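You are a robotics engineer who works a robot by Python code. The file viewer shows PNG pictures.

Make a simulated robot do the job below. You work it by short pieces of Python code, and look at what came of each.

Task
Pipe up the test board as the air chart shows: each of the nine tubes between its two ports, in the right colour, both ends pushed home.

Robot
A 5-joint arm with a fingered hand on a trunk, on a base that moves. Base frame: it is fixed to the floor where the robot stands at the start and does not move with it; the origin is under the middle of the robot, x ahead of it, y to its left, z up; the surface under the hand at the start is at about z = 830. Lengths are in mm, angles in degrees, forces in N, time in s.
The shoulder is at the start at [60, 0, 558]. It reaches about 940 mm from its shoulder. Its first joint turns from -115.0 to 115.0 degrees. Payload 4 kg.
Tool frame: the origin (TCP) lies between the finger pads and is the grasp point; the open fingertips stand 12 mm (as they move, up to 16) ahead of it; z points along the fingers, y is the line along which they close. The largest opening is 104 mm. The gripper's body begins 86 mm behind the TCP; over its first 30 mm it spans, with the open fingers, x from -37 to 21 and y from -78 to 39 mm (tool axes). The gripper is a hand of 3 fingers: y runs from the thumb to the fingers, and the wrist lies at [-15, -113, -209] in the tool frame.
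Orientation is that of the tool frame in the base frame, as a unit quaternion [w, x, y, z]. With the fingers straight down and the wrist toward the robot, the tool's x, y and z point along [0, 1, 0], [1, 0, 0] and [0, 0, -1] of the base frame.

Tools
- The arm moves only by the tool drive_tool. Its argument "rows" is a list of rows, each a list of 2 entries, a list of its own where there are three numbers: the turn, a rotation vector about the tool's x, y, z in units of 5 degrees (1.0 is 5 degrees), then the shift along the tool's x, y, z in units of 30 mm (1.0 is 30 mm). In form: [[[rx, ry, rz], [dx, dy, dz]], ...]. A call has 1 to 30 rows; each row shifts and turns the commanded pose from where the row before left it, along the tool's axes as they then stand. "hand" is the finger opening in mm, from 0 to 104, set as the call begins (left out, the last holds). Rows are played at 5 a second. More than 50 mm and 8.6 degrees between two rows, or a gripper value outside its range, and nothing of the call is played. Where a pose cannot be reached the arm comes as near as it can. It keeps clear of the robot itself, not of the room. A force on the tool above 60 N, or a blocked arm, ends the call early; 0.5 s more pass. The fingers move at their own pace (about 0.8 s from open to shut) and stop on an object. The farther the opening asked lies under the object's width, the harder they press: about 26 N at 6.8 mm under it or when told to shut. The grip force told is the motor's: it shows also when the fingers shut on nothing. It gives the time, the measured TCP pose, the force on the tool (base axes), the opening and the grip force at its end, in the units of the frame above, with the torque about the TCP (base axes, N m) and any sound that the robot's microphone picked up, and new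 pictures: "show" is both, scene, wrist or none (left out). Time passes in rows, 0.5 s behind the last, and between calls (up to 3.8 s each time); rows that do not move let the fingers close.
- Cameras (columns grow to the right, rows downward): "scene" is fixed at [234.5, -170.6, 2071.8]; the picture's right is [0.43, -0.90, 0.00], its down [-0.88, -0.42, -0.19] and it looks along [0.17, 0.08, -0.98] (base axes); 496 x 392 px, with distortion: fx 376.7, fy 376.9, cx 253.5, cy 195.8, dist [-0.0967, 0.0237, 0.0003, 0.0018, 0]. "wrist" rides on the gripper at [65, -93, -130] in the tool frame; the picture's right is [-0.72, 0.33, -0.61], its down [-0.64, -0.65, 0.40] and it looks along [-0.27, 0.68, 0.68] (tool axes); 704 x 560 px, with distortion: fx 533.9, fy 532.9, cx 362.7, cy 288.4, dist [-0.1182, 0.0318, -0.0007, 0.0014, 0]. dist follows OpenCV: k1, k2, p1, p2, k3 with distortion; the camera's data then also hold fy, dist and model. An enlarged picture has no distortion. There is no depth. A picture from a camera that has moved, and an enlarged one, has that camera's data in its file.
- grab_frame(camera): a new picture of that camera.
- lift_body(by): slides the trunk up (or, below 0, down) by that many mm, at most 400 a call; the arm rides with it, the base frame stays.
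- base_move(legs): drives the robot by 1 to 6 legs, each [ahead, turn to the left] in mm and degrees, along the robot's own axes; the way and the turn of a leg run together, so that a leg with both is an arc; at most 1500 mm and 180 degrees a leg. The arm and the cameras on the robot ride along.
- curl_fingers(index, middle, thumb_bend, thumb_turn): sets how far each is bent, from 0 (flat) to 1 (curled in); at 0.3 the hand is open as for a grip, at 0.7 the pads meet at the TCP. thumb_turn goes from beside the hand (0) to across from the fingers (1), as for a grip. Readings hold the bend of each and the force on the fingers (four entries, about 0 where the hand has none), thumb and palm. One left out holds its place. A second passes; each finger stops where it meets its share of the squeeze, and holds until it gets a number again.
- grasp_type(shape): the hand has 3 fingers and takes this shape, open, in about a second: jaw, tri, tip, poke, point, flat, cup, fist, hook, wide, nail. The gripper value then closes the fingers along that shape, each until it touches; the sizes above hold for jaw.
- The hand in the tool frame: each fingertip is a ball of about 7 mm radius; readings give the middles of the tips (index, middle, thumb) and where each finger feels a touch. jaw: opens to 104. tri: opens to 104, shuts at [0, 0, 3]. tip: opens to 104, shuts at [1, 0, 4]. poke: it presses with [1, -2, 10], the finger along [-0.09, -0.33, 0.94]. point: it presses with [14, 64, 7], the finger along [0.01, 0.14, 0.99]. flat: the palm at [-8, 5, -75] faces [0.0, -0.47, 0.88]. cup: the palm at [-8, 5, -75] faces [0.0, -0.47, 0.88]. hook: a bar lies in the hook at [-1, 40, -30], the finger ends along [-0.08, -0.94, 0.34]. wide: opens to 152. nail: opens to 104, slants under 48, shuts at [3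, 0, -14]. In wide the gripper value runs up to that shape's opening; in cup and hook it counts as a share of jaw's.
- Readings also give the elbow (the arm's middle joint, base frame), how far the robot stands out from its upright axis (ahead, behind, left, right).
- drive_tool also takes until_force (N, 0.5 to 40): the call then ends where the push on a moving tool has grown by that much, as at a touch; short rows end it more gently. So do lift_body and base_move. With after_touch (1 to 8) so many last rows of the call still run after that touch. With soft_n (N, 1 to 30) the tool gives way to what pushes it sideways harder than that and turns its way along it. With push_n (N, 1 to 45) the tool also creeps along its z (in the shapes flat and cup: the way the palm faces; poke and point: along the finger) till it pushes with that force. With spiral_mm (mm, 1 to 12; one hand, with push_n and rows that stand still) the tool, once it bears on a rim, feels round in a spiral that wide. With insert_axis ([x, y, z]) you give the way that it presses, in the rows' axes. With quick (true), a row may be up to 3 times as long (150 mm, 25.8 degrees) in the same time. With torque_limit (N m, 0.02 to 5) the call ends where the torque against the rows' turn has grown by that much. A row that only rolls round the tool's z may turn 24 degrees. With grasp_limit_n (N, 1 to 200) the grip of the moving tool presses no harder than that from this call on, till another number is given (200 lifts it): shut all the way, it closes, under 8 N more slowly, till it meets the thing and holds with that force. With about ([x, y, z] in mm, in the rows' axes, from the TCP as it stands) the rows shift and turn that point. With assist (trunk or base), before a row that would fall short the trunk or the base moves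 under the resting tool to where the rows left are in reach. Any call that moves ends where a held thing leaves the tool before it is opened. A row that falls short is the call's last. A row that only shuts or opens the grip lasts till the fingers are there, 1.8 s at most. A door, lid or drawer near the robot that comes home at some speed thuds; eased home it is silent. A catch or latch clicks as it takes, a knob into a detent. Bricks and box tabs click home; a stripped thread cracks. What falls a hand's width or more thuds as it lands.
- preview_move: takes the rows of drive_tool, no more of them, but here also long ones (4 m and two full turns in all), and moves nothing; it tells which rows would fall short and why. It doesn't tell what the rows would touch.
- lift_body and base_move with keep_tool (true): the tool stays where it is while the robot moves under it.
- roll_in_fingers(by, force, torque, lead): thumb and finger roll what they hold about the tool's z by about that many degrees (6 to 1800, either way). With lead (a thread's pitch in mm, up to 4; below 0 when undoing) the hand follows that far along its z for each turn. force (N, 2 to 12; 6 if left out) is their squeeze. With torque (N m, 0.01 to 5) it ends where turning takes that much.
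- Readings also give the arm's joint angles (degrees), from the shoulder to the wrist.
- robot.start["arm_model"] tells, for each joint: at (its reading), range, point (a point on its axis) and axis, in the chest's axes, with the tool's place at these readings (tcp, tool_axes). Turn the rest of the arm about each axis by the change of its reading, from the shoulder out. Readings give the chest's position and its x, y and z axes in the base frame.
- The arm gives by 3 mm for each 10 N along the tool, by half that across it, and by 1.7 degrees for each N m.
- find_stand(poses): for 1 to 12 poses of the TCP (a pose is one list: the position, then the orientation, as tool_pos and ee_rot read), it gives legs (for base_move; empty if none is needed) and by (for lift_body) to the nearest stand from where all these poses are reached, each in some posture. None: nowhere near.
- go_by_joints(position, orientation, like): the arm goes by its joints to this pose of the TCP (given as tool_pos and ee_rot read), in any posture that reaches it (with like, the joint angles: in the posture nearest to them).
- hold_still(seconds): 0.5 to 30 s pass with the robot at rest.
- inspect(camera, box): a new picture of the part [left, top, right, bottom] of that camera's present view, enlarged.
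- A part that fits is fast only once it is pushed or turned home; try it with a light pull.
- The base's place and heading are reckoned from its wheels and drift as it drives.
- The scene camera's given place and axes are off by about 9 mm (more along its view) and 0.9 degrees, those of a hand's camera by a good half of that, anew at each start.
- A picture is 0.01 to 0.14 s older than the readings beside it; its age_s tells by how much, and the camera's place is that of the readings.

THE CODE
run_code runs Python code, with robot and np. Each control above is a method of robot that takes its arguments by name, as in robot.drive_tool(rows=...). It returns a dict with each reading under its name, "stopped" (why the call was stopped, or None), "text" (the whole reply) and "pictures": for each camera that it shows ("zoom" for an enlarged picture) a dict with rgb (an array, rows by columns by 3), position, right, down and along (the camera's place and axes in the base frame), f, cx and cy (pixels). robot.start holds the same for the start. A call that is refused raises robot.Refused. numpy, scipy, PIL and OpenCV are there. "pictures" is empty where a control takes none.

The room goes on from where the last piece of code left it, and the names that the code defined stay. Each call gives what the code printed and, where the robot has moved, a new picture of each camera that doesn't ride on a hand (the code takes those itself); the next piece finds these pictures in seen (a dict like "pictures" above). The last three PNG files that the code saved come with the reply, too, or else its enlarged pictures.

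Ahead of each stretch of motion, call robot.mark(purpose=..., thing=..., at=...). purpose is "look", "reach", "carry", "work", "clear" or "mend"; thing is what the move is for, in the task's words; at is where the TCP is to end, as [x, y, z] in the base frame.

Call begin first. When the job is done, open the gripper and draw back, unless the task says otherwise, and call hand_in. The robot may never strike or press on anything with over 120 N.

Request:
begin()

```text
The code runs in /workdir/runs/start0.
clock: 0.0
tool_pos: [134.6, 281.1, 1211.2]
ee_rot: [0.034, 0.161, 0.863, 0.478]
wrist_force: [-0.4, 0.2, -1.1]
ft_torque: [0.04, -0.01, 0.0]
finger_gap: 103.8
grip_force: 0.2
shape: jaw
bend: [0.3, 0.3, 0.3, 0.97]
finger forces: [0.0, 0.0, 0.1, 0.1, 0.0, 0.1]
fingertips: [[6.1, 58.1, 3.3], [-10.7, 58.6, 3.9], [0.4, -59.1, 2.6]]
joint angles: [-71.4, -17.8, 0.0, 43.6, 0.0, 60.0, 5.4]
elbow: [38.3, -64.1, 897.2]
trunk travel left (down, up): [-71.0, 919.0]
robot x, y, heading: [-0.4, 0.6, 0.1]
stands out: [286.0, 286.0, 326.0, 326.0]
chest position: [0.1, -0.2, 558.7]
chest axes: [[1.0, 0.0, 0.0], [0.0, 1.0, -0.0001], [0.0, 0.0001, 1.0]]
at 0 s; pictures: scene
```

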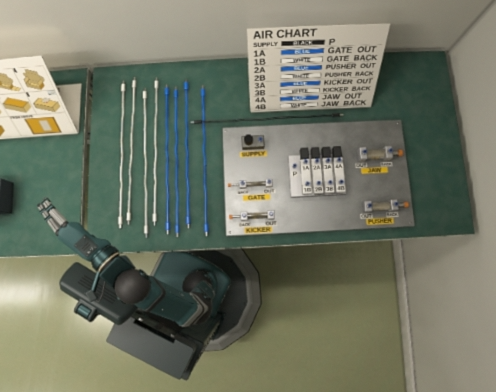

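```python
import json
from PIL import Image
print({k:v for k,v in robot.start.items() if k not in('pictures','text')})
print(robot.start['pictures'].keys())
def sv(p,name):
    Image.fromarray(np.asarray(p['rgb']).astype(np.uint8)).save(name)
r=robot.inspect(camera='scene',box=[235,15,405,125]); sv(r['pictures']['zoom'],'a.png'); print(r['text'])
r=robot.inspect(camera='scene',box=[215,110,425,245]); sv(r['pictures']['zoom'],'b.png'); print(r['text'])
r=robot.inspect(camera='scene',box=[100,70,230,245]); sv(r['pictures']['zoom'],'c.png')
print({k:v for k,v in r['pictures']['zoom'].items() if k!='rgb'})
```

```text
{'stopped': None, 'clock': 0.0, 'tool_pos': [134.6, 281.1, 1211.2], 'ee_rot': [0.034, 0.161, 0.863, 0.478], 'wrist_force': [-0.4, 0.2, -1.1], 'ft_torque': [0.04, -0.01, 0.0], 'finger_gap': 103.8, 'grip_force': 0.2, 'shape': 'jaw', 'bend': [0.3, 0.3, 0.3, 0.97], 'finger forces': [0.0, 0.0, 0.1, 0.1, 0.0, 0.1], 'fingertips': [[6.1, 58.1, 3.3], [-10.7, 58.6, 3.9], [0.4, -59.1, 2.6]], 'joint angles': [-71.4, -17.8, 0.0, 43.6, 0.0, 60.0, 5.4], 'elbow': [38.3, -64.1, 897.2], 'trunk travel left (down, up)': [-71.0, 919.0], 'robot x, y, heading': [-0.4, 0.6, 0.1], 'stands out': [286.0, 286.0, 326.0, 326.0], 'chest position': [0.1, -0.2, 558.7], 'chest axes': [[1.0, 0.0, 0.0], [0.0, 1.0, -0.0001], [0.0, 0.0001, 1.0]], 'arm_model': {'at': [-71.44, -17.76, 0.0, 43.65, 0.0, 60.0, 5.43], 'range': [[-112.0, 112.0], [-18.0, 155.0], [0.0, 0.0], [2.0, 147.0], [0.0, 0.0], [-115.0, 115.0], [-172.0, 172.0]], 'point': [[60.0, 0.0, -99.9], [60.0, 0.0, 0.1], [50.1, -29.5, 97.0], [38.4, -64.5, 334.7], [43.5, -49.4, 453.1], [77.0, 50.4, 670.0], [99.2, 116.6, 675.1]], 'axis': [[0.0, 0.0001, -1.0], [-0.948, 0.3183, 0.0], [0.0, 0.0, 0.0], [-0.948, 0.3183, 0.0], [0.0, 0.0, 0.0], [-0.948,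 0.3183, 0.0], [0.3175, 0.9455, 0.0718]], 'slides': [False, False, False, False, False, False, False], 'tcp': [135.1, 281.1, 653.3], 'tool_axes': [[-0.9459, 0.3105, 0.0945], [0.2446, 0.4909, 0.8362], [0.2132, 0.8141, -0.5402]]}}
dict_keys(['scene', 'wrist'])
2.82 times; it has an f, cx and cy of its own
2.32 times; it has an f, cx and cy of its own
{'position': array([ 234.5, -170.6, 2071.8]), 'right': array([ 0.4318, -0.902 ,  0.    ]), 'down': array([-0.8849, -0.4236, -0.1935]), 'along': array([ 0.1746,  0.0836, -0.9811]), 'f': 813.9, 'cx': 444.2, 'cy': 279.5, 'age_s': 0.073}
at 0 s; pictures: a.png, b.png, c.png
```

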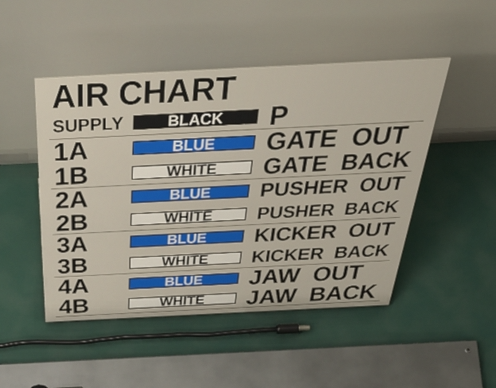

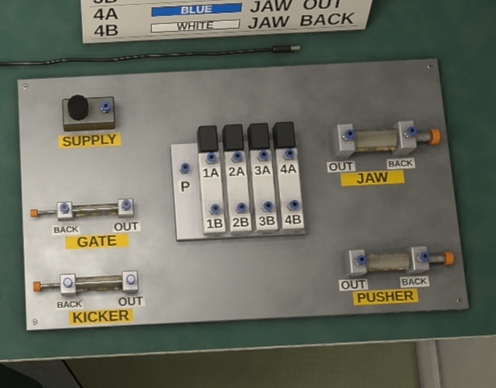

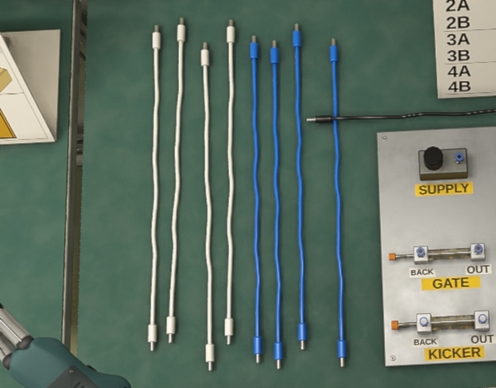

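```python
Z={}
def zoom(box,name,cam='scene'):
    r=robot.inspect(camera=cam,box=box); p=r['pictures']['zoom']; Z[name]=p; 
    im=Image.fromarray(np.asarray(p['rgb']).astype(np.uint8)); im=im.resize((im.width*2,im.height*2),Image.LANCZOS); im.save(name+'.png'); print(name,r['text'],p['rgb'].shape,p['f'],p['cx'],p['cy'])
    return p
zoom([275,138,357,203],'valves')
zoom([218,170,300,235],'gk')
sv(robot.start['pictures']['wrist'],'w.png')
print({k:v for k,v in robot.start['pictures']['wrist'].items() if k!='rgb'})
print({k:v for k,v in robot.start['pictures']['scene'].items() if k!='rgb'})
```

```text
valves 5.92 times; it has an f, cx and cy of its own (388, 496, 3) 2230.6 -124.7 345.1
gk 5.95 times; it has an f, cx and cy of its own (388, 496, 3) 2242.7 215.1 153.8
{'position': array([  23.9,  149.1, 1212.1]), 'right': array([ 0.63  , -0.5616,  0.5364]), 'down': array([ 0.5332, -0.1895, -0.8246]), 'along': array([0.5647, 0.8055, 0.1801]), 'f': 533.9, 'cx': 362.7, 'cy': 288.4, 'fy': 532.9, 'dist': array([-0.1182,  0.0318, -0.0007,  0.0014,  0.    ]), 'model': 'radial', 'age_s': 0.028}
{'position': array([ 234.5, -170.6, 2071.8]), 'right': array([ 0.4318, -0.902 ,  0.    ]), 'down': array([-0.8849, -0.4236, -0.1935]), 'along': array([ 0.1746,  0.0836, -0.9811]), 'f': 376.7, 'cx': 253.5, 'cy': 195.8, 'fy': 376.9, 'dist': array([-0.0967,  0.0237,  0.0003,  0.0018,  0.    ]), 'model': 'radial', 'age_s': 0.073}
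at 0 s; pictures: valves.png, gk.png, w.png
```

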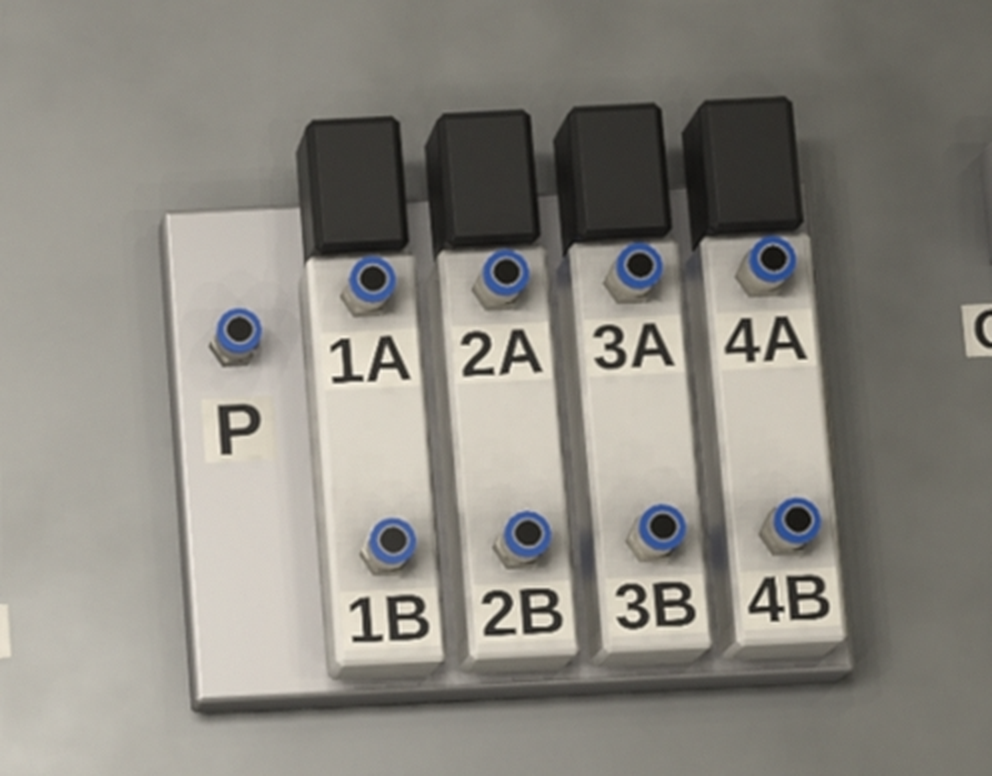

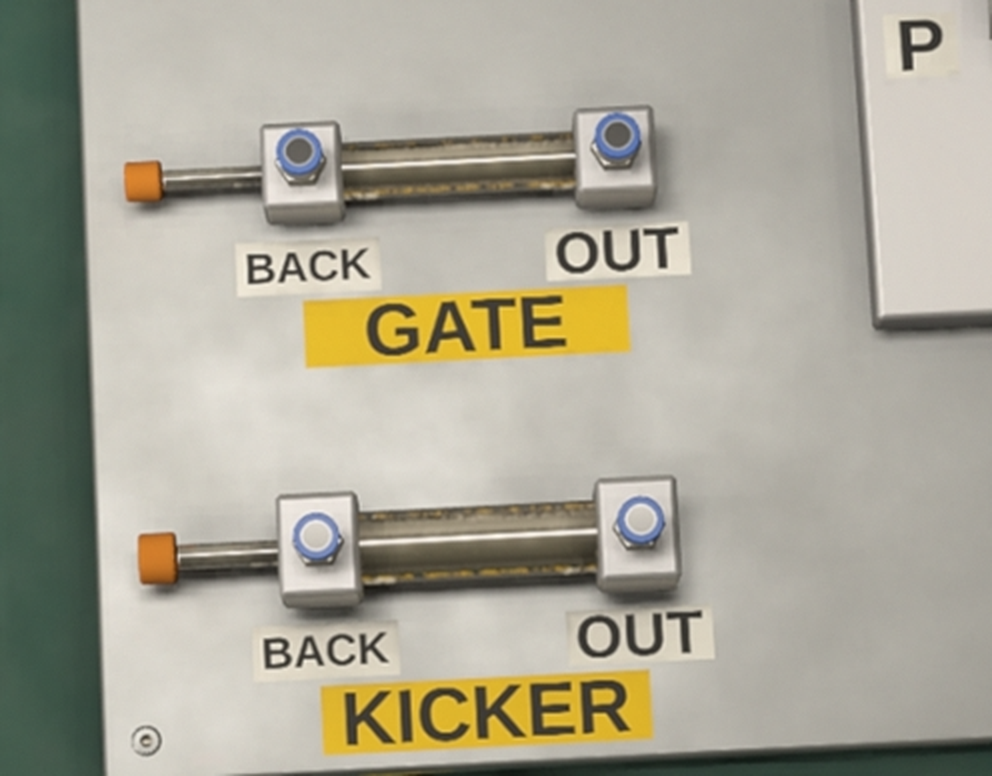

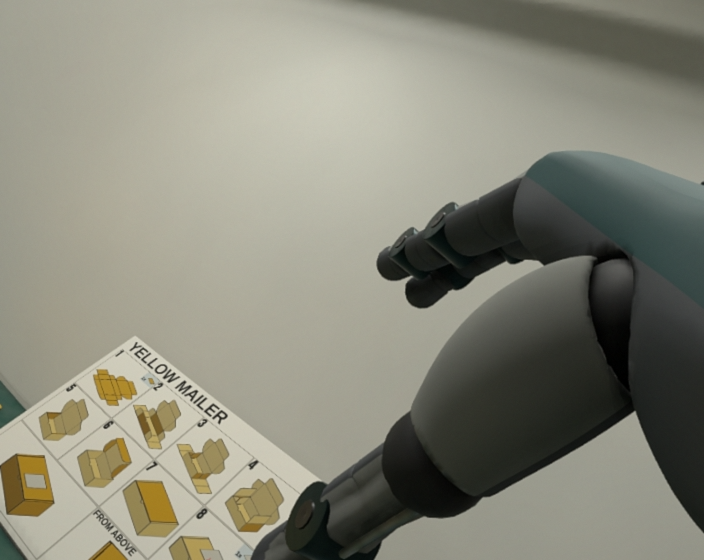

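```python
zoom([340,130,422,195],'jaw')
zoom([340,180,422,245],'pusher')
zoom([180,105,275,165],'supply')
```

```text
jaw 5.83 times; it has an f, cx and cy of its own (388, 496, 3) 2197.5 -506.4 392.1
pusher 5.86 times; it has an f, cx and cy of its own (388, 496, 3) 2206.6 -509.0 94.2
supply 5.18 times; it has an f, cx and cy of its own (388, 496, 3) 1949.5 384.4 510.8
at 0 s; pictures: jaw.png, pusher.png, supply.png
```

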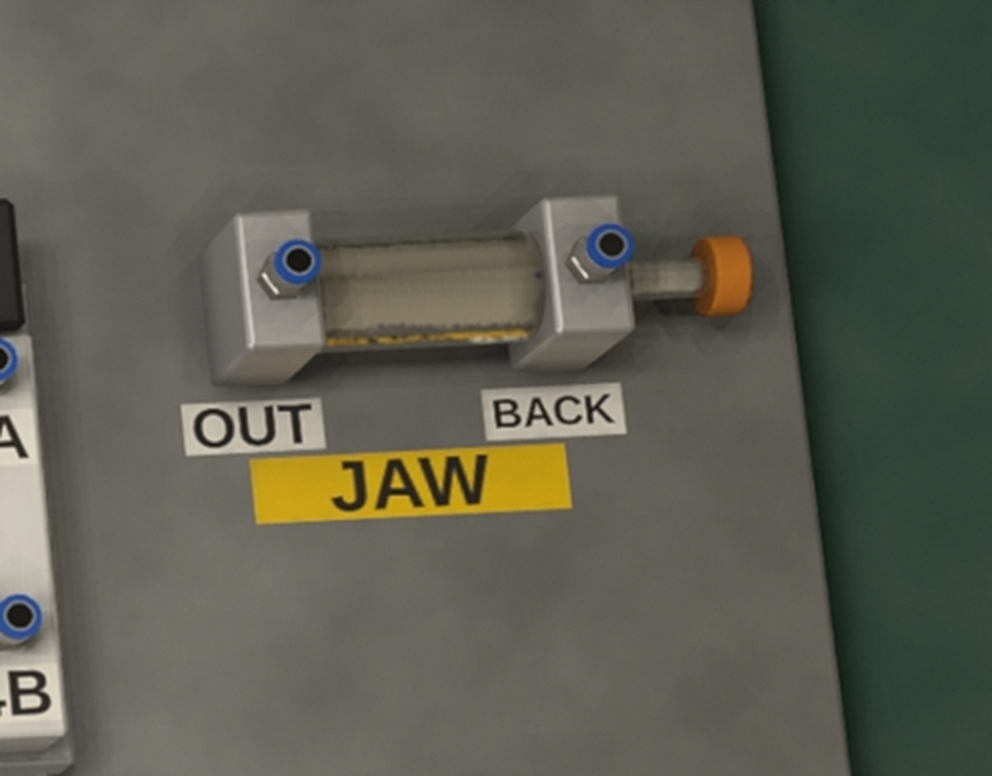

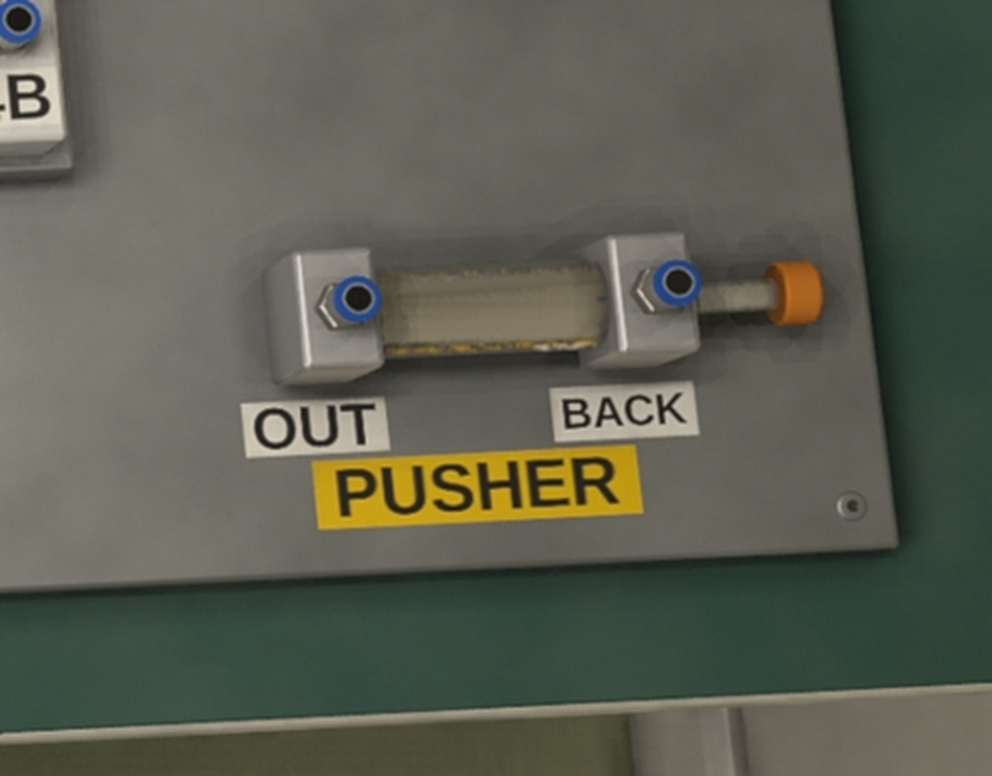

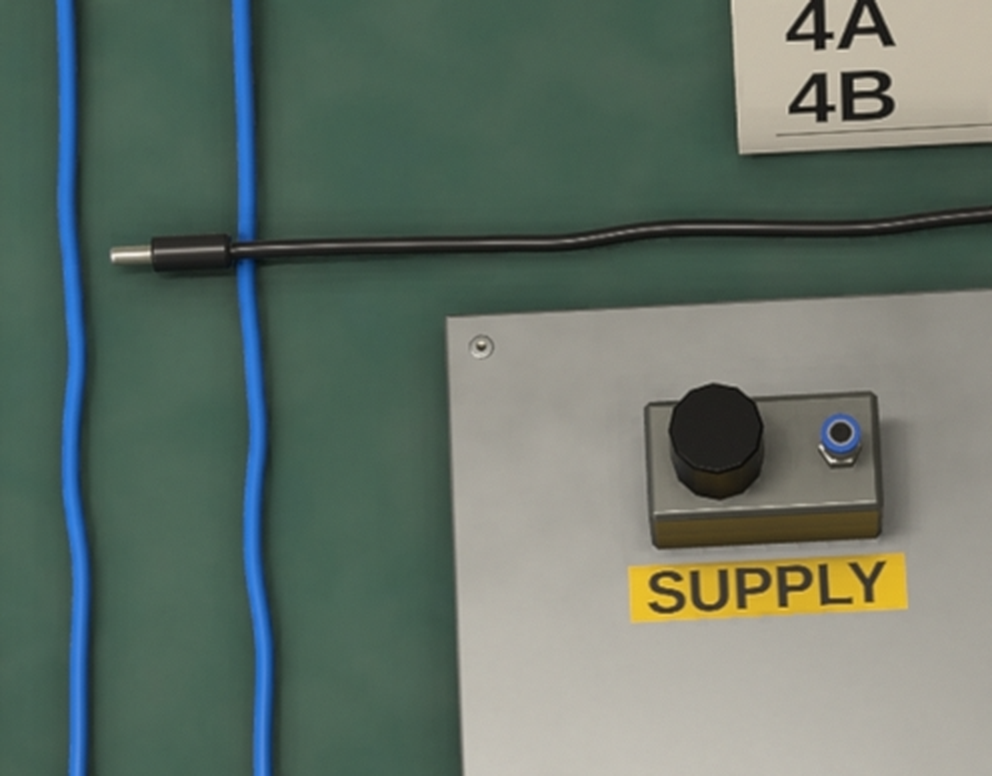

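```python
zoom([110,70,215,135],'tfar')
zoom([110,185,215,250],'tnear')
zoom([0,150,300,392],'rob')
```

```text
tfar 4.56 times; it has an f, cx and cy of its own (388, 496, 3) 1716.4 672.2 627.1
tnear 4.61 times; it has an f, cx and cy of its own (388, 496, 3) 1737.5 673.9 92.0
rob 1.50 times; it has an f, cx and cy of its own (388, 496, 3) 566.6 412.5 72.1
at 0 s; pictures: tfar.png, tnear.png, rob.png
```

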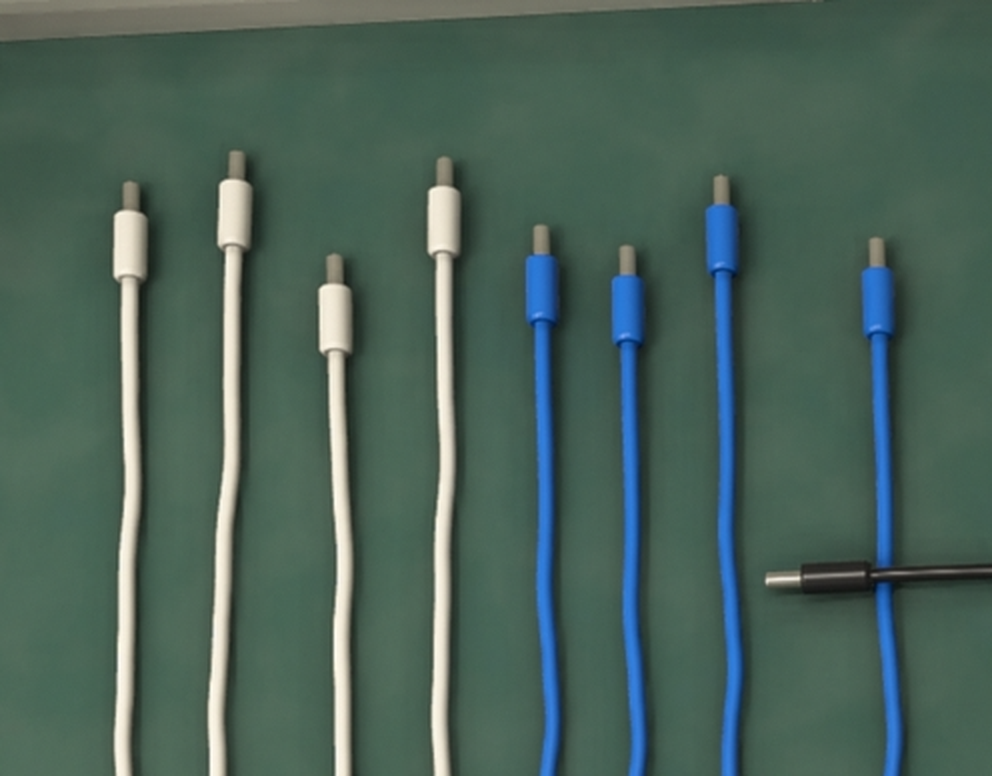

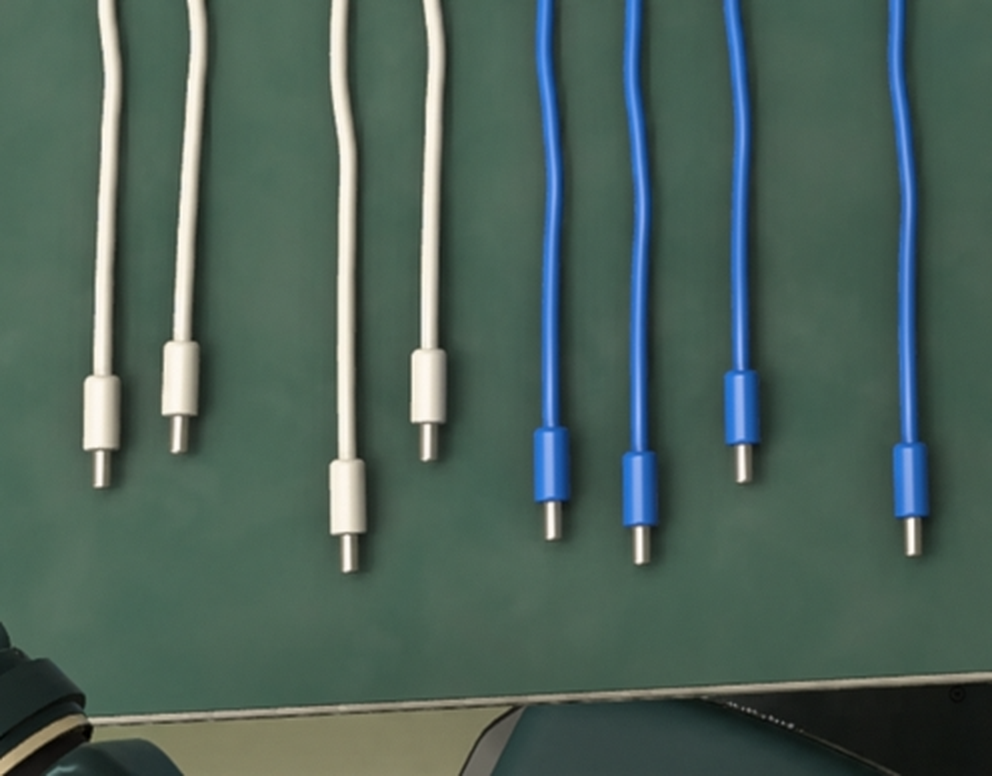

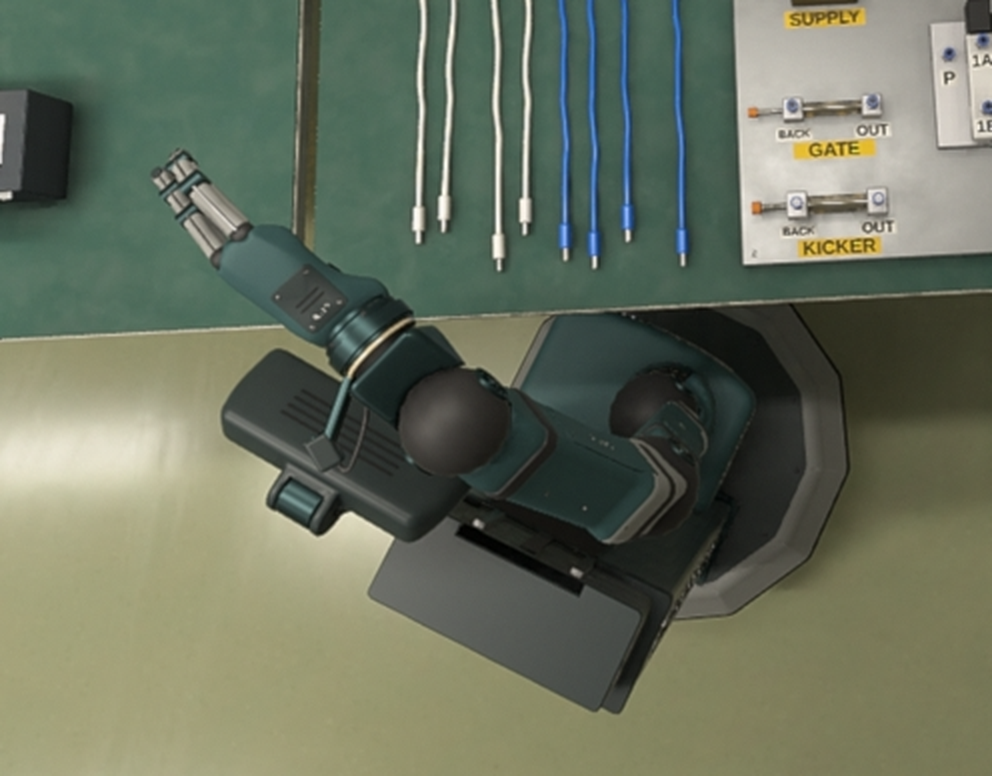

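```python
import cv2
from scipy.spatial.transform import Rotation as Rot
np.set_printoptions(precision=1,suppress=True,linewidth=160)
def ray(p,u,v):
    x=(u-p['cx'])/p['f']; y=(v-p['cy'])/p.get('fy',p['f'])
    if 'dist' in p and p['dist'] is not None:
        K=np.array([[p['f'],0,p['cx']],[0,p.get('fy',p['f']),p['cy']],[0,0,1]])
        x,y=cv2.undistortPoints(np.array([[[u,v]]],float),K,np.array(p['dist']))[0,0]
    d=x*np.array(p['right'])+y*np.array(p['down'])+np.array(p['along'])
    return np.array(p['position'],float),d/np.linalg.norm(d)
def hit(p,u,v,z):
    o,d=ray(p,u,v); return o+d*(z-o[2])/d[2]
def H(name,u,v,z): return hit(Z[name],(u-0.5)/2,(v-0.5)/2,z)
print('edge',H('rob',0,340,830),H('rob',500,314,830),H('rob',990,290,830),H('pusher',990,685,830))
print('board',H('supply',447,317,836),H('gk',107,776,836),H('pusher',897,546,836))
for nm,pts in dict(tfar=[(131,182),(130,210),(130,279),(237,151),(335,254),(444,156),(541,225),(627,245),(721,175),(877,237),(766,579),(801,578),(873,576)],tnear=[(101,487),(101,449),(102,376),(179,453),(349,572),(430,460),(553,540),(642,564),(744,482),(913,555),(893,480),(928,480),(905,517),(921,517)]).items():
    for q in pts: print(nm,q,H(nm,*q,836))
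ports0=dict(P=('valves',239,329),A1=('valves',372,278),A2=('valves',506,271),A3=('valves',639,265),A4=('valves',773,258),B1=('valves',393,540),B2=('valves',528,533),B3=('valves',663,526),B4=('valves',798,520),GB=('gk',299,151),GO=('gk',617,134),KB=('gk',317,537),KO=('gk',641,520),JO=('jaw',298,260),JB=('jaw',610,244),PO=('pusher',358,298),PB=('pusher',679,282),S=('supply',841,431))
for k,v in ports0.items(): print(k,H(*v,880))
```

```text
edge [-123.5  646.7  830. ] [134.1 172.9 830. ] [ 387.4 -296.1  830. ] [ 570.7 -634.1  830. ]
board [625. 136. 836.] [297.6 -41.6 836. ] [ 594.4 -594.6  836. ]
tfar (131, 182) [635.1 547.5 836. ]
tfar (130, 210) [624.6 542.  836. ]
tfar (130, 279) [599.2 527.6 836. ]
tfar (237, 151) [664.5 516.5 836. ]
tfar (335, 254) [642.8 460.8 836. ]
tfar (444, 156) [697.7 442.3 836. ]
tfar (541, 225) [688.2 394.2 836. ]
tfar (627, 245) [695.3 360.  836. ]
tfar (721, 175) [737.3 340.7 836. ]
tfar (877, 237) [740.3 273.7 836. ]
tfar (766, 579) [596.1 247.6 836. ]
tfar (801, 578) [602.3 235.7 836. ]
tfar (873, 576) [614.9 211.3 836. ]
tnear (101, 487) [163.4 288.2 836. ]
tnear (101, 449) [175.3 294.9 836. ]
tnear (102, 376) [198.3 307.6 836. ]
tnear (179, 453) [186.  269.1 836. ]
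tnear (349, 572) [175.  193.9 836. ]
tnear (430, 460) [222.5 187.1 836. ]
tnear (553, 540) [216.3 134.  836. ]
tnear (642, 564) [222.4 101.5 836. ]
tnear (744, 482) [263.9  82.3 836. ]
tnear (913, 555) [266.8  16.2 836. ]
tnear (893, 480) [287.5  34.7 836. ]
tnear (928, 480) [292.9  23.5 836. ]
tnear (905, 517) [277.6  24.9 836. ]
tnear (921, 517) [280.   19.8 836. ]
P [ 596.9 -146.8  880. ]
A1 [ 626.2 -174.   880. ]
A2 [ 644.1 -206.7  880. ]
A3 [ 661.6 -239.3  880. ]
A4 [ 679.5 -272.1  880. ]
B1 [ 560.6 -209.6  880. ]
B2 [ 578.3 -242.2  880. ]
B3 [ 596.1 -274.8  880. ]
B4 [ 613.7 -307.5  880. ]
GB [470.5 -17.8 880. ]
GO [512.2 -94.  880. ]
KB [377.  -68.6 880. ]
KO [ 418.7 -145.   880. ]
JO [ 743.3 -338.2  880. ]
JB [ 785.8 -416.2  880. ]
PO [ 581.8 -422.1  880. ]
PB [ 623.9 -499.7  880. ]
S [631.1  -6.3 880. ]
at 0 s; pictures: none, as the robot has not moved
```

```python
th=np.radians(28.5)
RT=np.array([[np.cos(th),-np.sin(th),0],[np.sin(th),np.cos(th),0],[0,0,1]])  # table->base
def T(p): return RT.T@np.asarray(p,float)
def B(p): return RT@np.asarray(p,float)
zoom([110,235,280,390],'rob2')
zoom([320,190,496,392],'right')
zoom([30,200,170,335],'rob3')
```

```text
rob2 2.38 times; it has an f, cx and cy of its own (388, 496, 3) 897.3 394.1 -93.5
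right 1.81 times; it has an f, cx and cy of its own (388, 496, 3) 682.8 -1.3 10.9
rob3 2.74 times; it has an f, cx and cy of its own (388, 496, 3) 1030.9 684.3 -11.6
at 0 s; pictures: rob2.png, right.png, rob3.png
```

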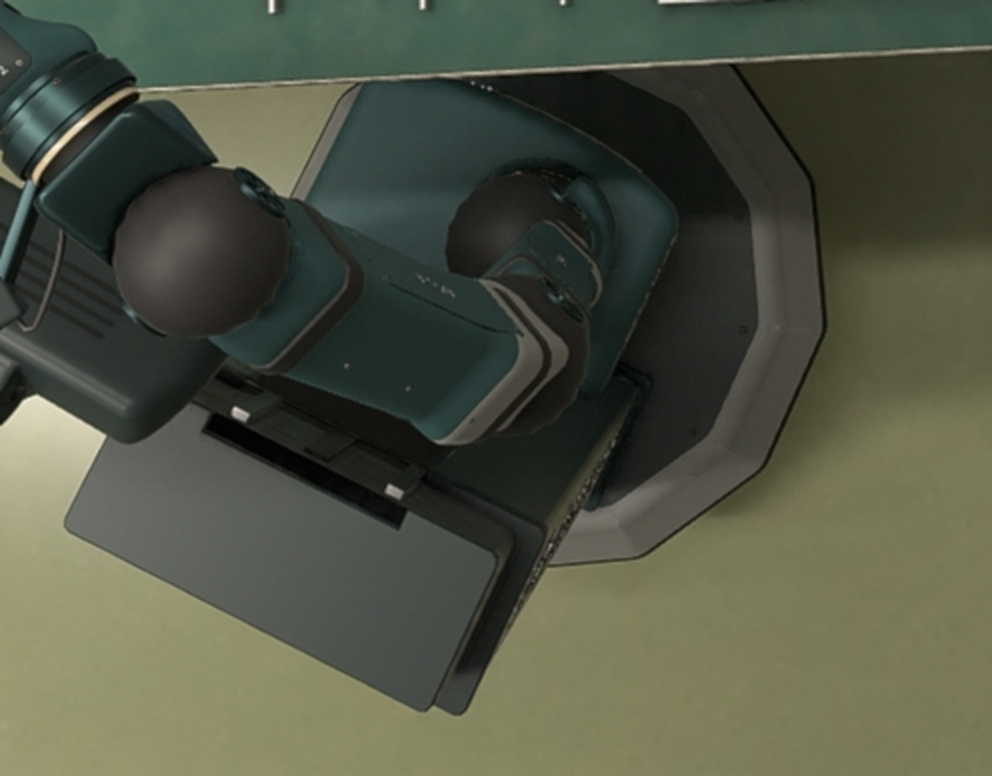

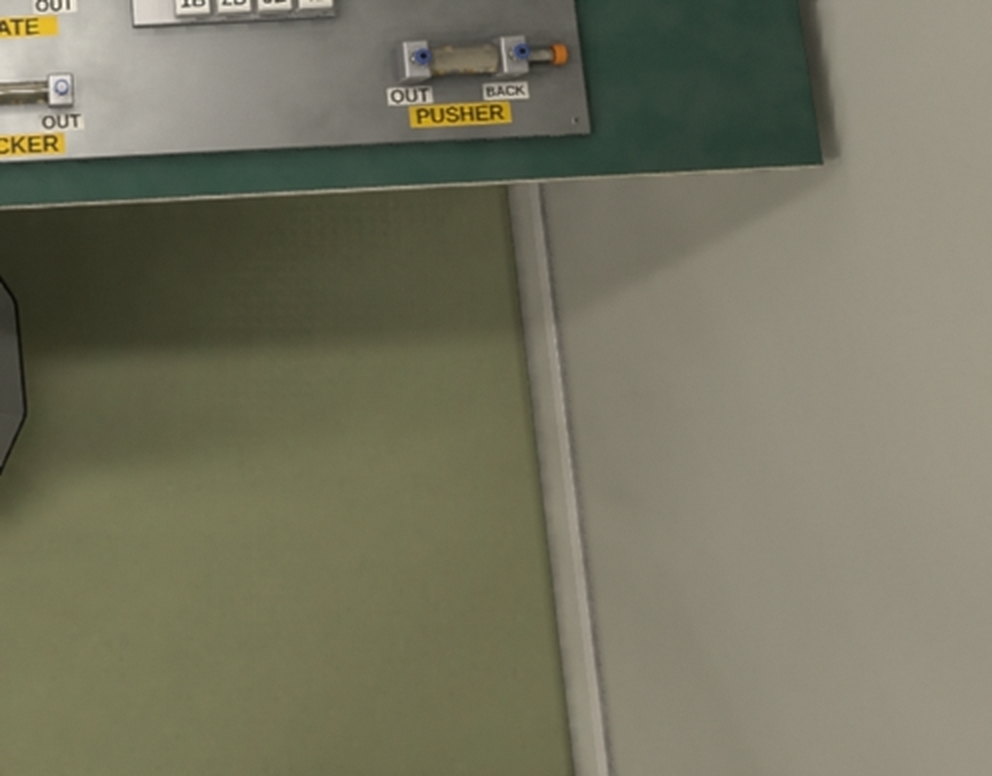

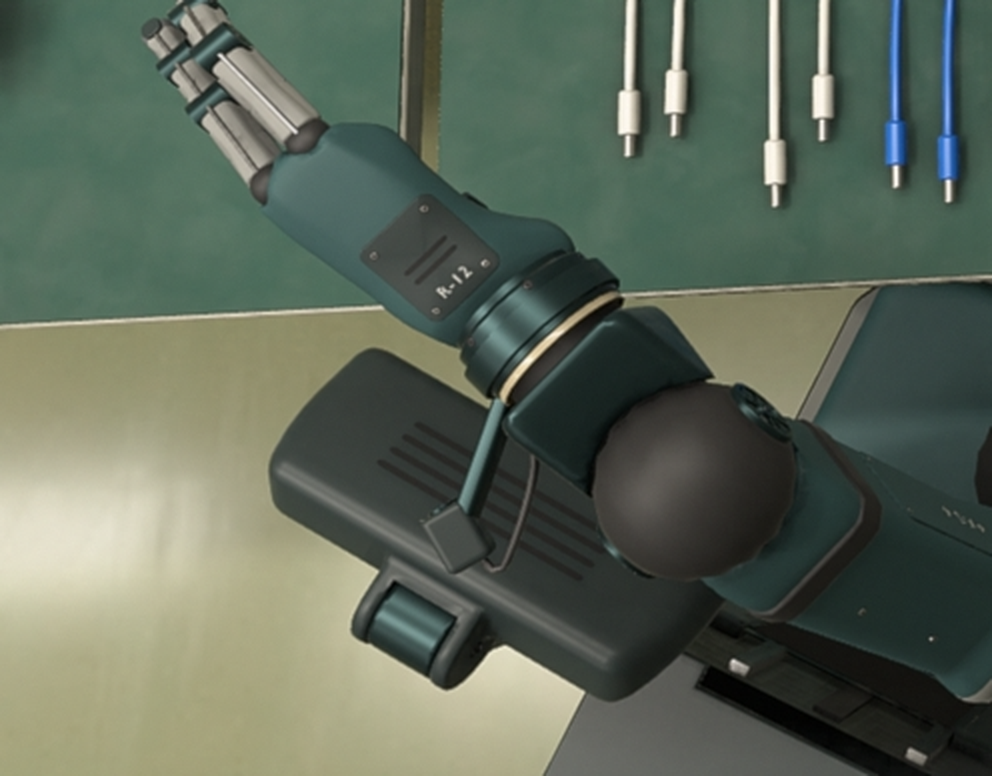

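```python
for z in (400,460,520): print('chest',z,[H('rob2',*q,z) for q in [(365,83),(500,88),(675,215),(605,390),(310,190)]])
for z in (800,900,1000): print('col',z,[H('rob2',*q,z) for q in [(65,525),(430,712),(503,555),(205,430),(403,528)]])
for z in (900,1000,1100): print('head',z,[H('rob3',*q,z) for q in [(375,348),(270,470),(615,690),(725,605),(410,630)]])
print('base',[H('rob2',*q,80) for q in [(812,180),(828,325),(765,470),(640,560),(740,65)]])
print('wall',T(H('right',512,230,0)),T(H('right',573,770,0)),T(H('right',822,163,830)))
print('gap',T(H('rob3',420,20,830)),T(H('rob3',420,150,830)))
AM=robot.start['arm_model']; JI=[0,1,3,5,6]
AX=[np.array(AM['axis'][i])/np.linalg.norm(AM['axis'][i]) for i in JI]; PT=[np.array(AM['point'][i]) for i in JI]; Q0=np.array([AM['at'][i] for i in JI]); RNG=np.array([AM['range'][i] for i in JI])
R0=Rot.from_matrix(np.array(AM['tool_axes']).T).as_matrix(); P0=np.array(AM['tcp'])
def fk(q,allp=False):
    R=np.eye(3); t=np.zeros(3); pts=[]
    for a,p,d in zip(AX,PT,np.asarray(q)-Q0):
        pts.append(R@p+t)
        Ri=Rot.from_rotvec(a*np.radians(d)).as_matrix(); t=t+R@(p-Ri@p); R=R@Ri
    return (R@P0+t,R@R0,pts) if allp else (R@P0+t,R@R0)
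p,R,pts=fk([0,0,0,0,0],True); np.set_printoptions(precision=3); print(p,R,pts)
U=R0.T@AX[4]; WR=R0.T@(PT[3]-P0); print(U,WR)
```

```text
chest 400 [array([134.8, 214.9, 400. ]), array([184.5, 100.5, 400. ]), array([151.7, -95.6, 400. ]), array([ -12.1, -106.7,  400. ]), array([ 28. , 214.5, 400. ])]
chest 460 [array([138.4, 201.1, 460. ]), array([186.3,  90.8, 460. ]), array([154.7, -98.3, 460. ]), array([  -3.2, -109. ,  460. ]), array([ 35.4, 200.7, 460. ])]
chest 520 [array([142. , 187.3, 520. ]), array([188.1,  81.1, 520. ]), array([ 157.6, -101. ,  520. ]), array([   5.6, -111.3,  520. ]), array([ 42.8, 186.8, 520. ])]
col 800 [array([-186.7,  165.3,  800. ]), array([-184. , -109.5,  800. ]), array([ -76.9, -108.1,  800. ]), array([-93.1, 110.4, 800. ]), array([-90.6, -39.8, 800. ])]
col 900 [array([-153.6,  138.9,  900. ]), array([-151.1, -114.3,  900. ]), array([ -52.4, -113. ,  900. ]), array([-67.3,  88.3, 900. ]), array([-65.1, -50.1, 900. ])]
col 1000 [array([-120.5,  112.5, 1000. ]), array([-118.2, -119.1, 1000. ]), array([ -27.9, -117.9, 1000. ]), array([ -41.6,   66.2, 1000. ]), array([ -39.5,  -60.4, 1000. ])]
head 900 [array([ 12.2, 339.6, 900. ]), array([-70.1, 357.7, 900. ]), array([-88.9, 128. , 900. ]), array([-24.3,  95.8, 900. ]), array([-109.9,  244.3,  900. ])]
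head 1000 [array([  31.2,  296.1, 1000. ]), array([ -44.1,  312.7, 1000. ]), array([ -61.3,  102.5, 1000. ]), array([  -2.2,   73. , 1000. ]), array([ -80.5,  208.9, 1000. ])]
head 1100 [array([  50.2,  252.5, 1100. ]), array([ -18.1,  267.6, 1100. ]), array([ -33.7,   77.1, 1100. ]), array([  19.9,   50.3, 1100. ]), array([ -51.2,  173.5, 1100. ])]
base [array([ 233.5, -199.1,   80. ]), array([ 103.5, -279.9,   80. ]), array([ -58.7, -283.2,   80. ]), array([-195.7, -204.1,   80. ]), array([311.3, -74.4,  80. ])]
wall [  176.2 -1037.3     0. ] [ -570.2 -1030.1     0. ] [  201.2 -1015.3   830. ]
gap [372.4 306.6 830. ] [292.4 303.6 830. ]
[ 95.26   14.932 929.461] [[-0.    -0.799  0.602]
 [ 1.    -0.    -0.   ]
 [ 0.     0.602  0.799]] [array([ 60. ,   0. , -99.9]), array([60.009, -0.007,  0.1  ]), array([ 97.326,  -0.083, 339.499]), array([ 59.998,  -0.128, 694.075]), array([ 59.922,  -0.107, 764.085])]
[-0.     0.602  0.799] [ -15.086 -113.486 -209.213]
at 0 s; pictures: none, as the robot has not moved
```

```python
np.set_printoptions(precision=1)
U=np.array([0,0.6018,0.7986]); U/=np.linalg.norm(U)
L1=np.hypot(37.32,339.4); L2=np.hypot(37.33,354.58); E1=np.degrees(np.arctan2(37.32,339.4)); E2=np.degrees(np.arctan2(37.33,354.58))
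def unit(v): v=np.asarray(v,float); return v/np.linalg.norm(v)
def Rz(a): return Rot.from_euler('z',a,degrees=True).as_matrix()
def wrap(a): return (a+180)%360-180
def ik(p,R,S,head):
    """p,R tool; S shoulder; head heading (same frame). returns q, out-of-plane angle"""
    W=p+R@WR; u=R@U; r=W-S; br=np.degrees(np.arctan2(r[1],r[0])); er=np.array([np.cos(np.radians(br)),np.sin(np.radians(br)),0]); el=np.array([-er[1],er[0],0])
    off=np.degrees(np.arcsin(u@el)); rh=np.hypot(r[0],r[1]); D=np.hypot(rh,r[2])
    if D>L1+L2: return None,off
    line=np.degrees(np.arctan2(rh,r[2])); A=np.degrees(np.arccos((L1**2+D**2-L2**2)/(2*L1*D))); C=np.degrees(np.arccos((L2**2+D**2-L1**2)/(2*L2*D)))
    q2=line-A-E1; q24=line+C+E2; pit=np.degrees(np.arctan2(u@er,u[2]))%360
    if pit>330: pit-=360
    x=R[:,0]; q7=np.degrees(np.arctan2(np.cross(el,x)@u,el@x))
    return np.array([wrap(head-br),q2,q24-q2,pit-q24,q7]),off
def okq(q,m=0): return q is not None and np.all(q>=RNG[:,0]+m) and np.all(q<=RNG[:,1]-m)
print(ik(P0,R0,np.array([60,0,0]),0))
def Rgrasp(d,a,s):
    """pick: plug tip direction d, hand above. s=+1 tip toward +x"""
    d=unit(d); dn=np.array([0,0,-1.]); dn=unit(dn-d*(dn@d)); a=np.radians(a)
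    z=np.cos(a)*d+np.sin(a)*dn; x=s*(np.sin(a)*d-np.cos(a)*dn); return np.c_[x,np.cross(z,x),z]
def solve_yaw(p,R,S,rev=False,pt=np.zeros(3)):
    """turn R about the vertical so that it is reachable; pt (tool coords) is put at p"""
    for i in range(30):
        W=p+R@(WR-pt); u=R@U; r=W-S
        e=wrap(np.degrees(np.arctan2(r[1],r[0])-np.arctan2(u[1],u[0]))+(180 if rev else 0))
        if i==0: r=p-S; e=wrap(np.degrees(np.arctan2(r[1],r[0])-np.arctan2(u[1],u[0]))+(180 if rev else 0)); R=Rz(e)@R; continue
        k=np.hypot(*(W-S)[:2])/np.hypot(*(p-S)[:2])
        R=Rz(e*k)@R
    return R
def Rins(dt):
    d=unit(dt); return Rot.align_vectors([[0,0,-1]],[d])[0].as_matrix()
def dtool(a,s): return np.array([s*np.sin(np.radians(a)),0,np.cos(np.radians(a))])
for zs in (950,1050,1150,1250):
  for a in (40,45,55):
    out=[]
    for px in (262,300):
      p=np.array([px,0,837.]); R=Rgrasp([-1,0,0],a,-1)
      best=min((abs(ik(p,R,np.array([-30,y,zs]),90)[1]),y) for y in range(-700,-100,2)); S=np.array([-30,best[1],zs]); q,_=ik(p,R,S,90); out.append((best[1],q,okq(q)))
    print(zs,a,out)
PT_=dict((k,T(H(*v,880))) for k,v in ports0.items())
for zs in (950,1050,1150):
  S=np.array([-30,-600,zs])
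  for k in ('S','A1','B3','JB','PO','PB','KO','KB'):
    p=PT_[k]+[0,0,15]; R=solve_yaw(p,Rins(dtool(45,1)),S); q,o=ik(p,R,S,90); print(zs,k,q,round(o,2),okq(q))
```

```text
(array([-71.4, -17.7,  43.6,  60. ,   5.4]), np.float64(0.07755238301567792))
950 40 [(-322, array([ 45.5,  53. ,  66.3, 119.8, 116.8]), np.False_), (-360, array([ 45.4,  66. ,  41.5, 131.6, 116.8]), np.False_)]
950 45 [(-344, array([ 43.2,  53.3,  63.7, 118.7, 121. ]), np.False_), (-384, array([ 43.2,  68.2,  35.2, 132.2, 121. ]), np.False_)]
950 55 [(-412, array([ 37.3,  59.5,  48.4, 121.3, 130.7]), np.False_), (-462, None, False)]
1050 40 [(-322, array([ 45.5,  62.7,  65.4, 111. , 116.8]), np.True_), (-360, array([ 45.4,  75.3,  39.8, 124. , 116.8]), np.False_)]
1050 45 [(-344, array([ 43.2,  62.5,  63.4, 109.7, 121. ]), np.True_), (-384, array([ 43.2,  76.8,  34.7, 124.1, 121. ]), np.False_)]
1050 55 [(-412, array([ 37.3,  67.4,  49.8, 112. , 130.7]), np.True_), (-462, None, False)]
1150 40 [(-322, array([ 45.5,  75.3,  58.1, 105.7, 116.8]), np.True_), (-360, array([ 45.4,  92.2,  22.9, 124. , 116.8]), np.False_)]
1150 45 [(-344, array([ 43.2,  74.8,  56.8, 104. , 121. ]), np.True_), (-384, None, False)]
1150 55 [(-412, array([ 37.3,  79.5,  42.8, 106.8, 130.7]), np.True_), (-462, None, False)]
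1250 40 [(-322, array([ 45.5,  92.2,  41.2, 105.7, 116.8]), np.True_), (-360, None, False)]
1250 45 [(-344, array([ 43.2,  91.4,  40.5, 103.7, 121. ]), np.True_), (-384, None, False)]
1250 55 [(-412, None, False), (-462, None, False)]
950 S [ 61.3  24.2 104.2  -4.  -59. ] -0.0 True
950 A1 [ 70.9   5.5 130.8 -11.9 -59. ] 0.0 True
950 B3 [ 77.1  -8.6 146.4 -13.4 -59. ] -0.0 True
950 JB [102.7   8.7 126.7 -11.  -59. ] 0.0 True
950 PO [ 94.4 -26.3 159.8  -9.2 -59. ] 0.0 False
950 PB [108.4 -20.9 156.4 -11.1 -59. ] 0.0 False
950 KO [ 47.3  -9.  146.7 -13.4 -59. ] -0.0 True
950 KB [ 39.8   0.8 136.5 -12.9 -59. ] -0.0 True
1050 S [ 61.3  34.7 106.7 -17.1 -59. ] -0.0 True
1050 A1 [ 70.9  20.2 133.7 -29.5 -59. ] 0.0 True
1050 B3 [ 77.1  10.8 150.  -36.5 -59. ] -0.0 False
1050 JB [102.7  22.5 129.6 -27.7 -59. ] 0.0 True
1050 PO [ 94.4   1.1 164.9 -41.6 -59. ] 0.0 False
1050 PB [108.4   3.9 160.9 -40.5 -59. ] 0.0 False
1050 KO [ 47.3  10.6 150.4 -36.6 -59. ] -0.0 False
1050 KB [ 39.8  16.9 139.6 -32.1 -59. ] -0.0 True
1150 S [ 61.3  47.8 104.5 -27.9 -59. ] -0.0 True
1150 A1 [ 70.9  37.9 131.2 -44.7 -59. ] 0.0 True
1150 B3 [ 77.1  34.4 146.9 -56.9 -59. ] -0.0 True
1150 JB [102.7  39.2 127.1 -42.  -59. ] 0.0 True
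1150 PO [ 94.4  35.5 160.5 -71.5 -59. ] 0.0 False
1150 PB [108.4  34.5 157.  -67.1 -59. ] 0.0 False
1150 KO [ 47.3  34.4 147.2 -57.2 -59. ] -0.0 False
1150 KB [ 39.8  36.3 136.9 -48.8 -59. ] -0.0 True
at 0 s; pictures: none, as the robot has not moved
```

```python
def Rq(q): return Rot.from_quat([q[1],q[2],q[3],q[0]]).as_matrix()
def qR(R): x,y,z,w=Rot.from_matrix(R).as_quat(); return [float(w),float(x),float(y),float(z)]
def proj(p,X):
    X=np.atleast_2d(X)-np.array(p['position']); c=np.c_[X@p['right'],X@p['down'],X@p['along']]
    K=np.array([[p['f'],0,p['cx']],[0,p.get('fy',p['f']),p['cy']],[0,0,1]])
    return cv2.projectPoints(c,np.zeros(3),np.zeros(3),K,np.array(p.get('dist',np.zeros(5)),float))[0][:,0]
def tips(r): return np.array(r['tool_pos'])+np.array(r['fingertips'])@Rq(r['ee_rot']).T
def draw(p,name,pts=None,rad=None,sc=2):
    im=cv2.resize(np.asarray(p['rgb']).astype(np.uint8),None,fx=sc,fy=sc,interpolation=cv2.INTER_CUBIC)
    if pts is not None:
        pts=np.atleast_2d(pts)
        for X,q in zip(pts,proj(p,pts)):
            c=(q+0.5)*sc-0.5; dep=(X-p['position'])@p['along']
            if dep<=0 or abs(c).max()>5000: continue
            cv2.circle(im,(int(c[0]*16),int(c[1]*16)),int(16*(rad*p['f']/dep*sc if rad else 3)),(255,0,0),1,cv2.LINE_AA,4)
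    Image.fromarray(im).save(name+'.png')
S0=robot.start
p=zoom([20,185,102,250],'tips0'); draw(p,'tips0',tips(S0),7)
draw(S0['pictures']['wrist'],'w0',tips(S0),7,sc=1)
zoom([300,85,382,150],'blackR')
```

```text
tips0 5.55 times; it has an f, cx and cy of its own (388, 496, 3) 2091.5 1352.2 68.7
blackR 5.80 times; it has an f, cx and cy of its own (388, 496, 3) 2183.8 -266.1 653.8
at 0 s; pictures: tips0.png, w0.png, blackR.png
```

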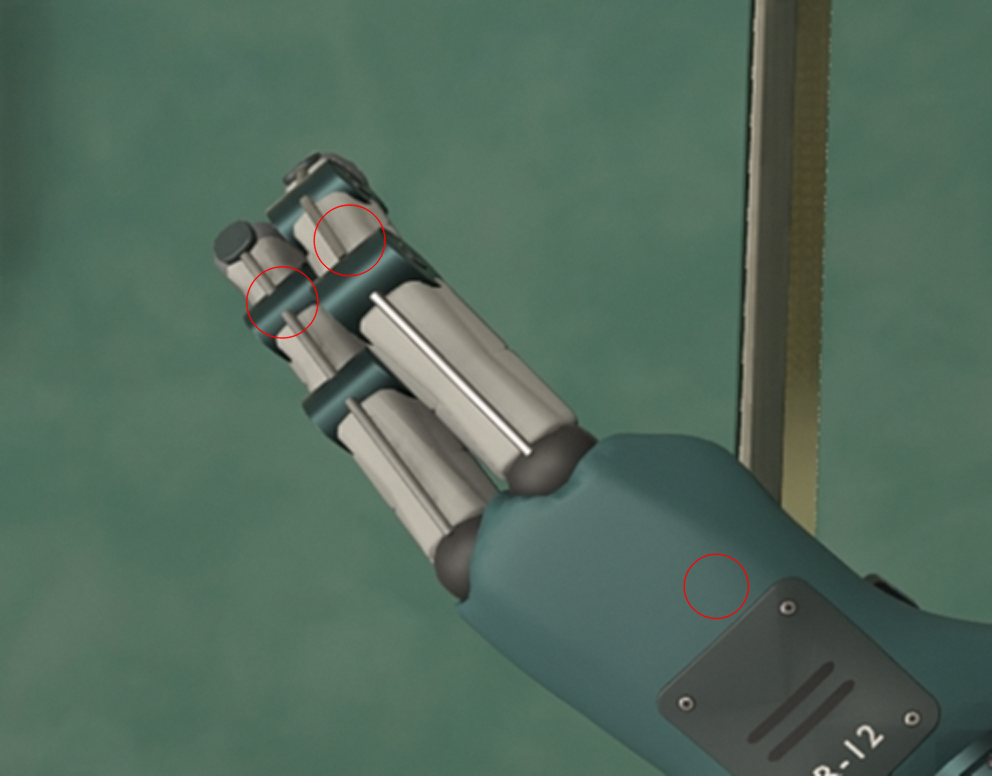

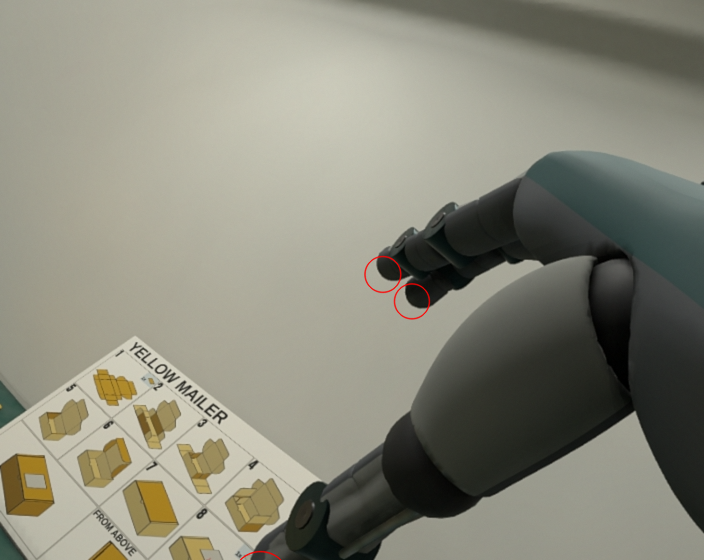

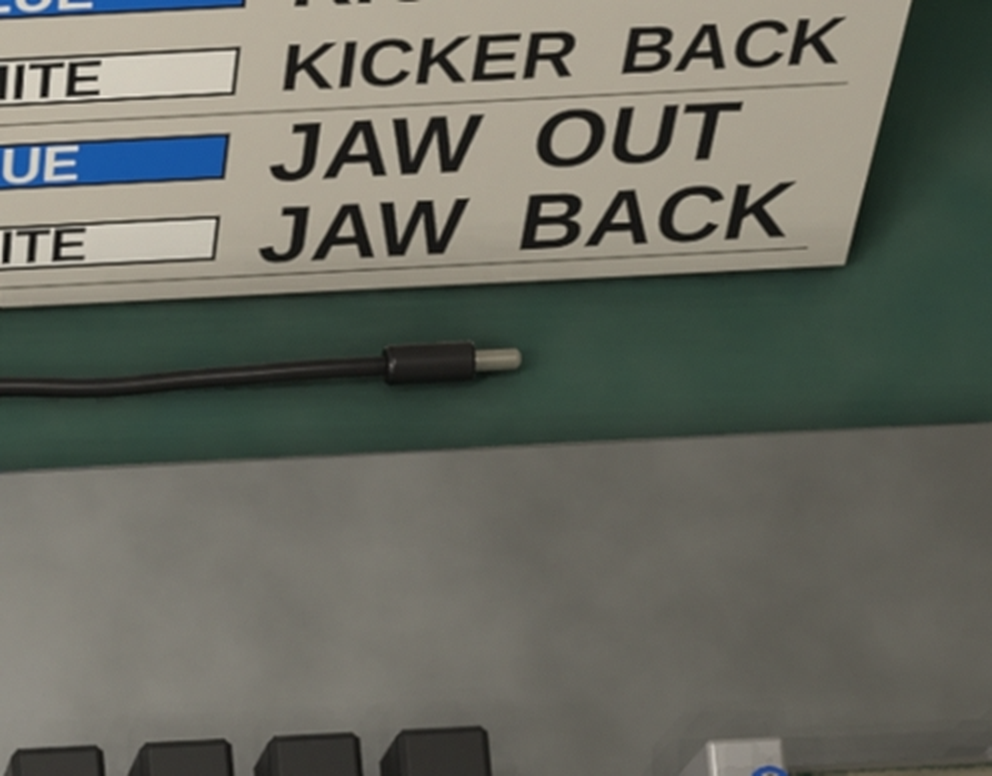

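```python
LOG=[]
def rec(r):
    global CUR
    CUR=r; LOG.append({k:v for k,v in r.items() if k not in('pictures',)}); return r
robot.mark(purpose='reach',thing='black tube',at=[597,208,840])
r=rec(robot.base_move(legs=[[0,117.7],[-640,0]])); print(r['text'])
```

```text
clock: 8.5
tool_pos: [0.8, -573.9, 1211.0]
ee_rot: [0.395, 0.664, -0.574, -0.271]
wrist_force: [0.0, 0.6, -0.8]
ft_torque: [0.0, 0.02, -0.01]
finger_gap: 103.8
grip_force: 0.0
shape: jaw
bend: [0.3, 0.3, 0.3, 0.97]
finger forces: [0.0, 0.0, 0.1, 0.0, 0.1, 0.1]
fingertips: [[6.1, 58.1, 3.3], [-10.7, 58.6, 3.9], [0.4, -59.1, 2.6]]
joint angles: [-71.4, -17.8, 0.0, 43.8, 0.0, 59.9, 5.4]
elbow: [348.7, -487.1, 894.0]
trunk travel left (down, up): [-71.0, 919.0]
robot x, y, heading: [306.7, -551.7, 119.4]
stands out: [286.0, 286.0, 326.0, 326.0]
chest position: [312.6, -552.7, 558.1]
chest axes: [[-0.491, 0.8712, -0.0002], [-0.8712, -0.491, -0.0001], [-0.0002, 0.0001, 1.0]]
at 8 s; pictures: scene
```

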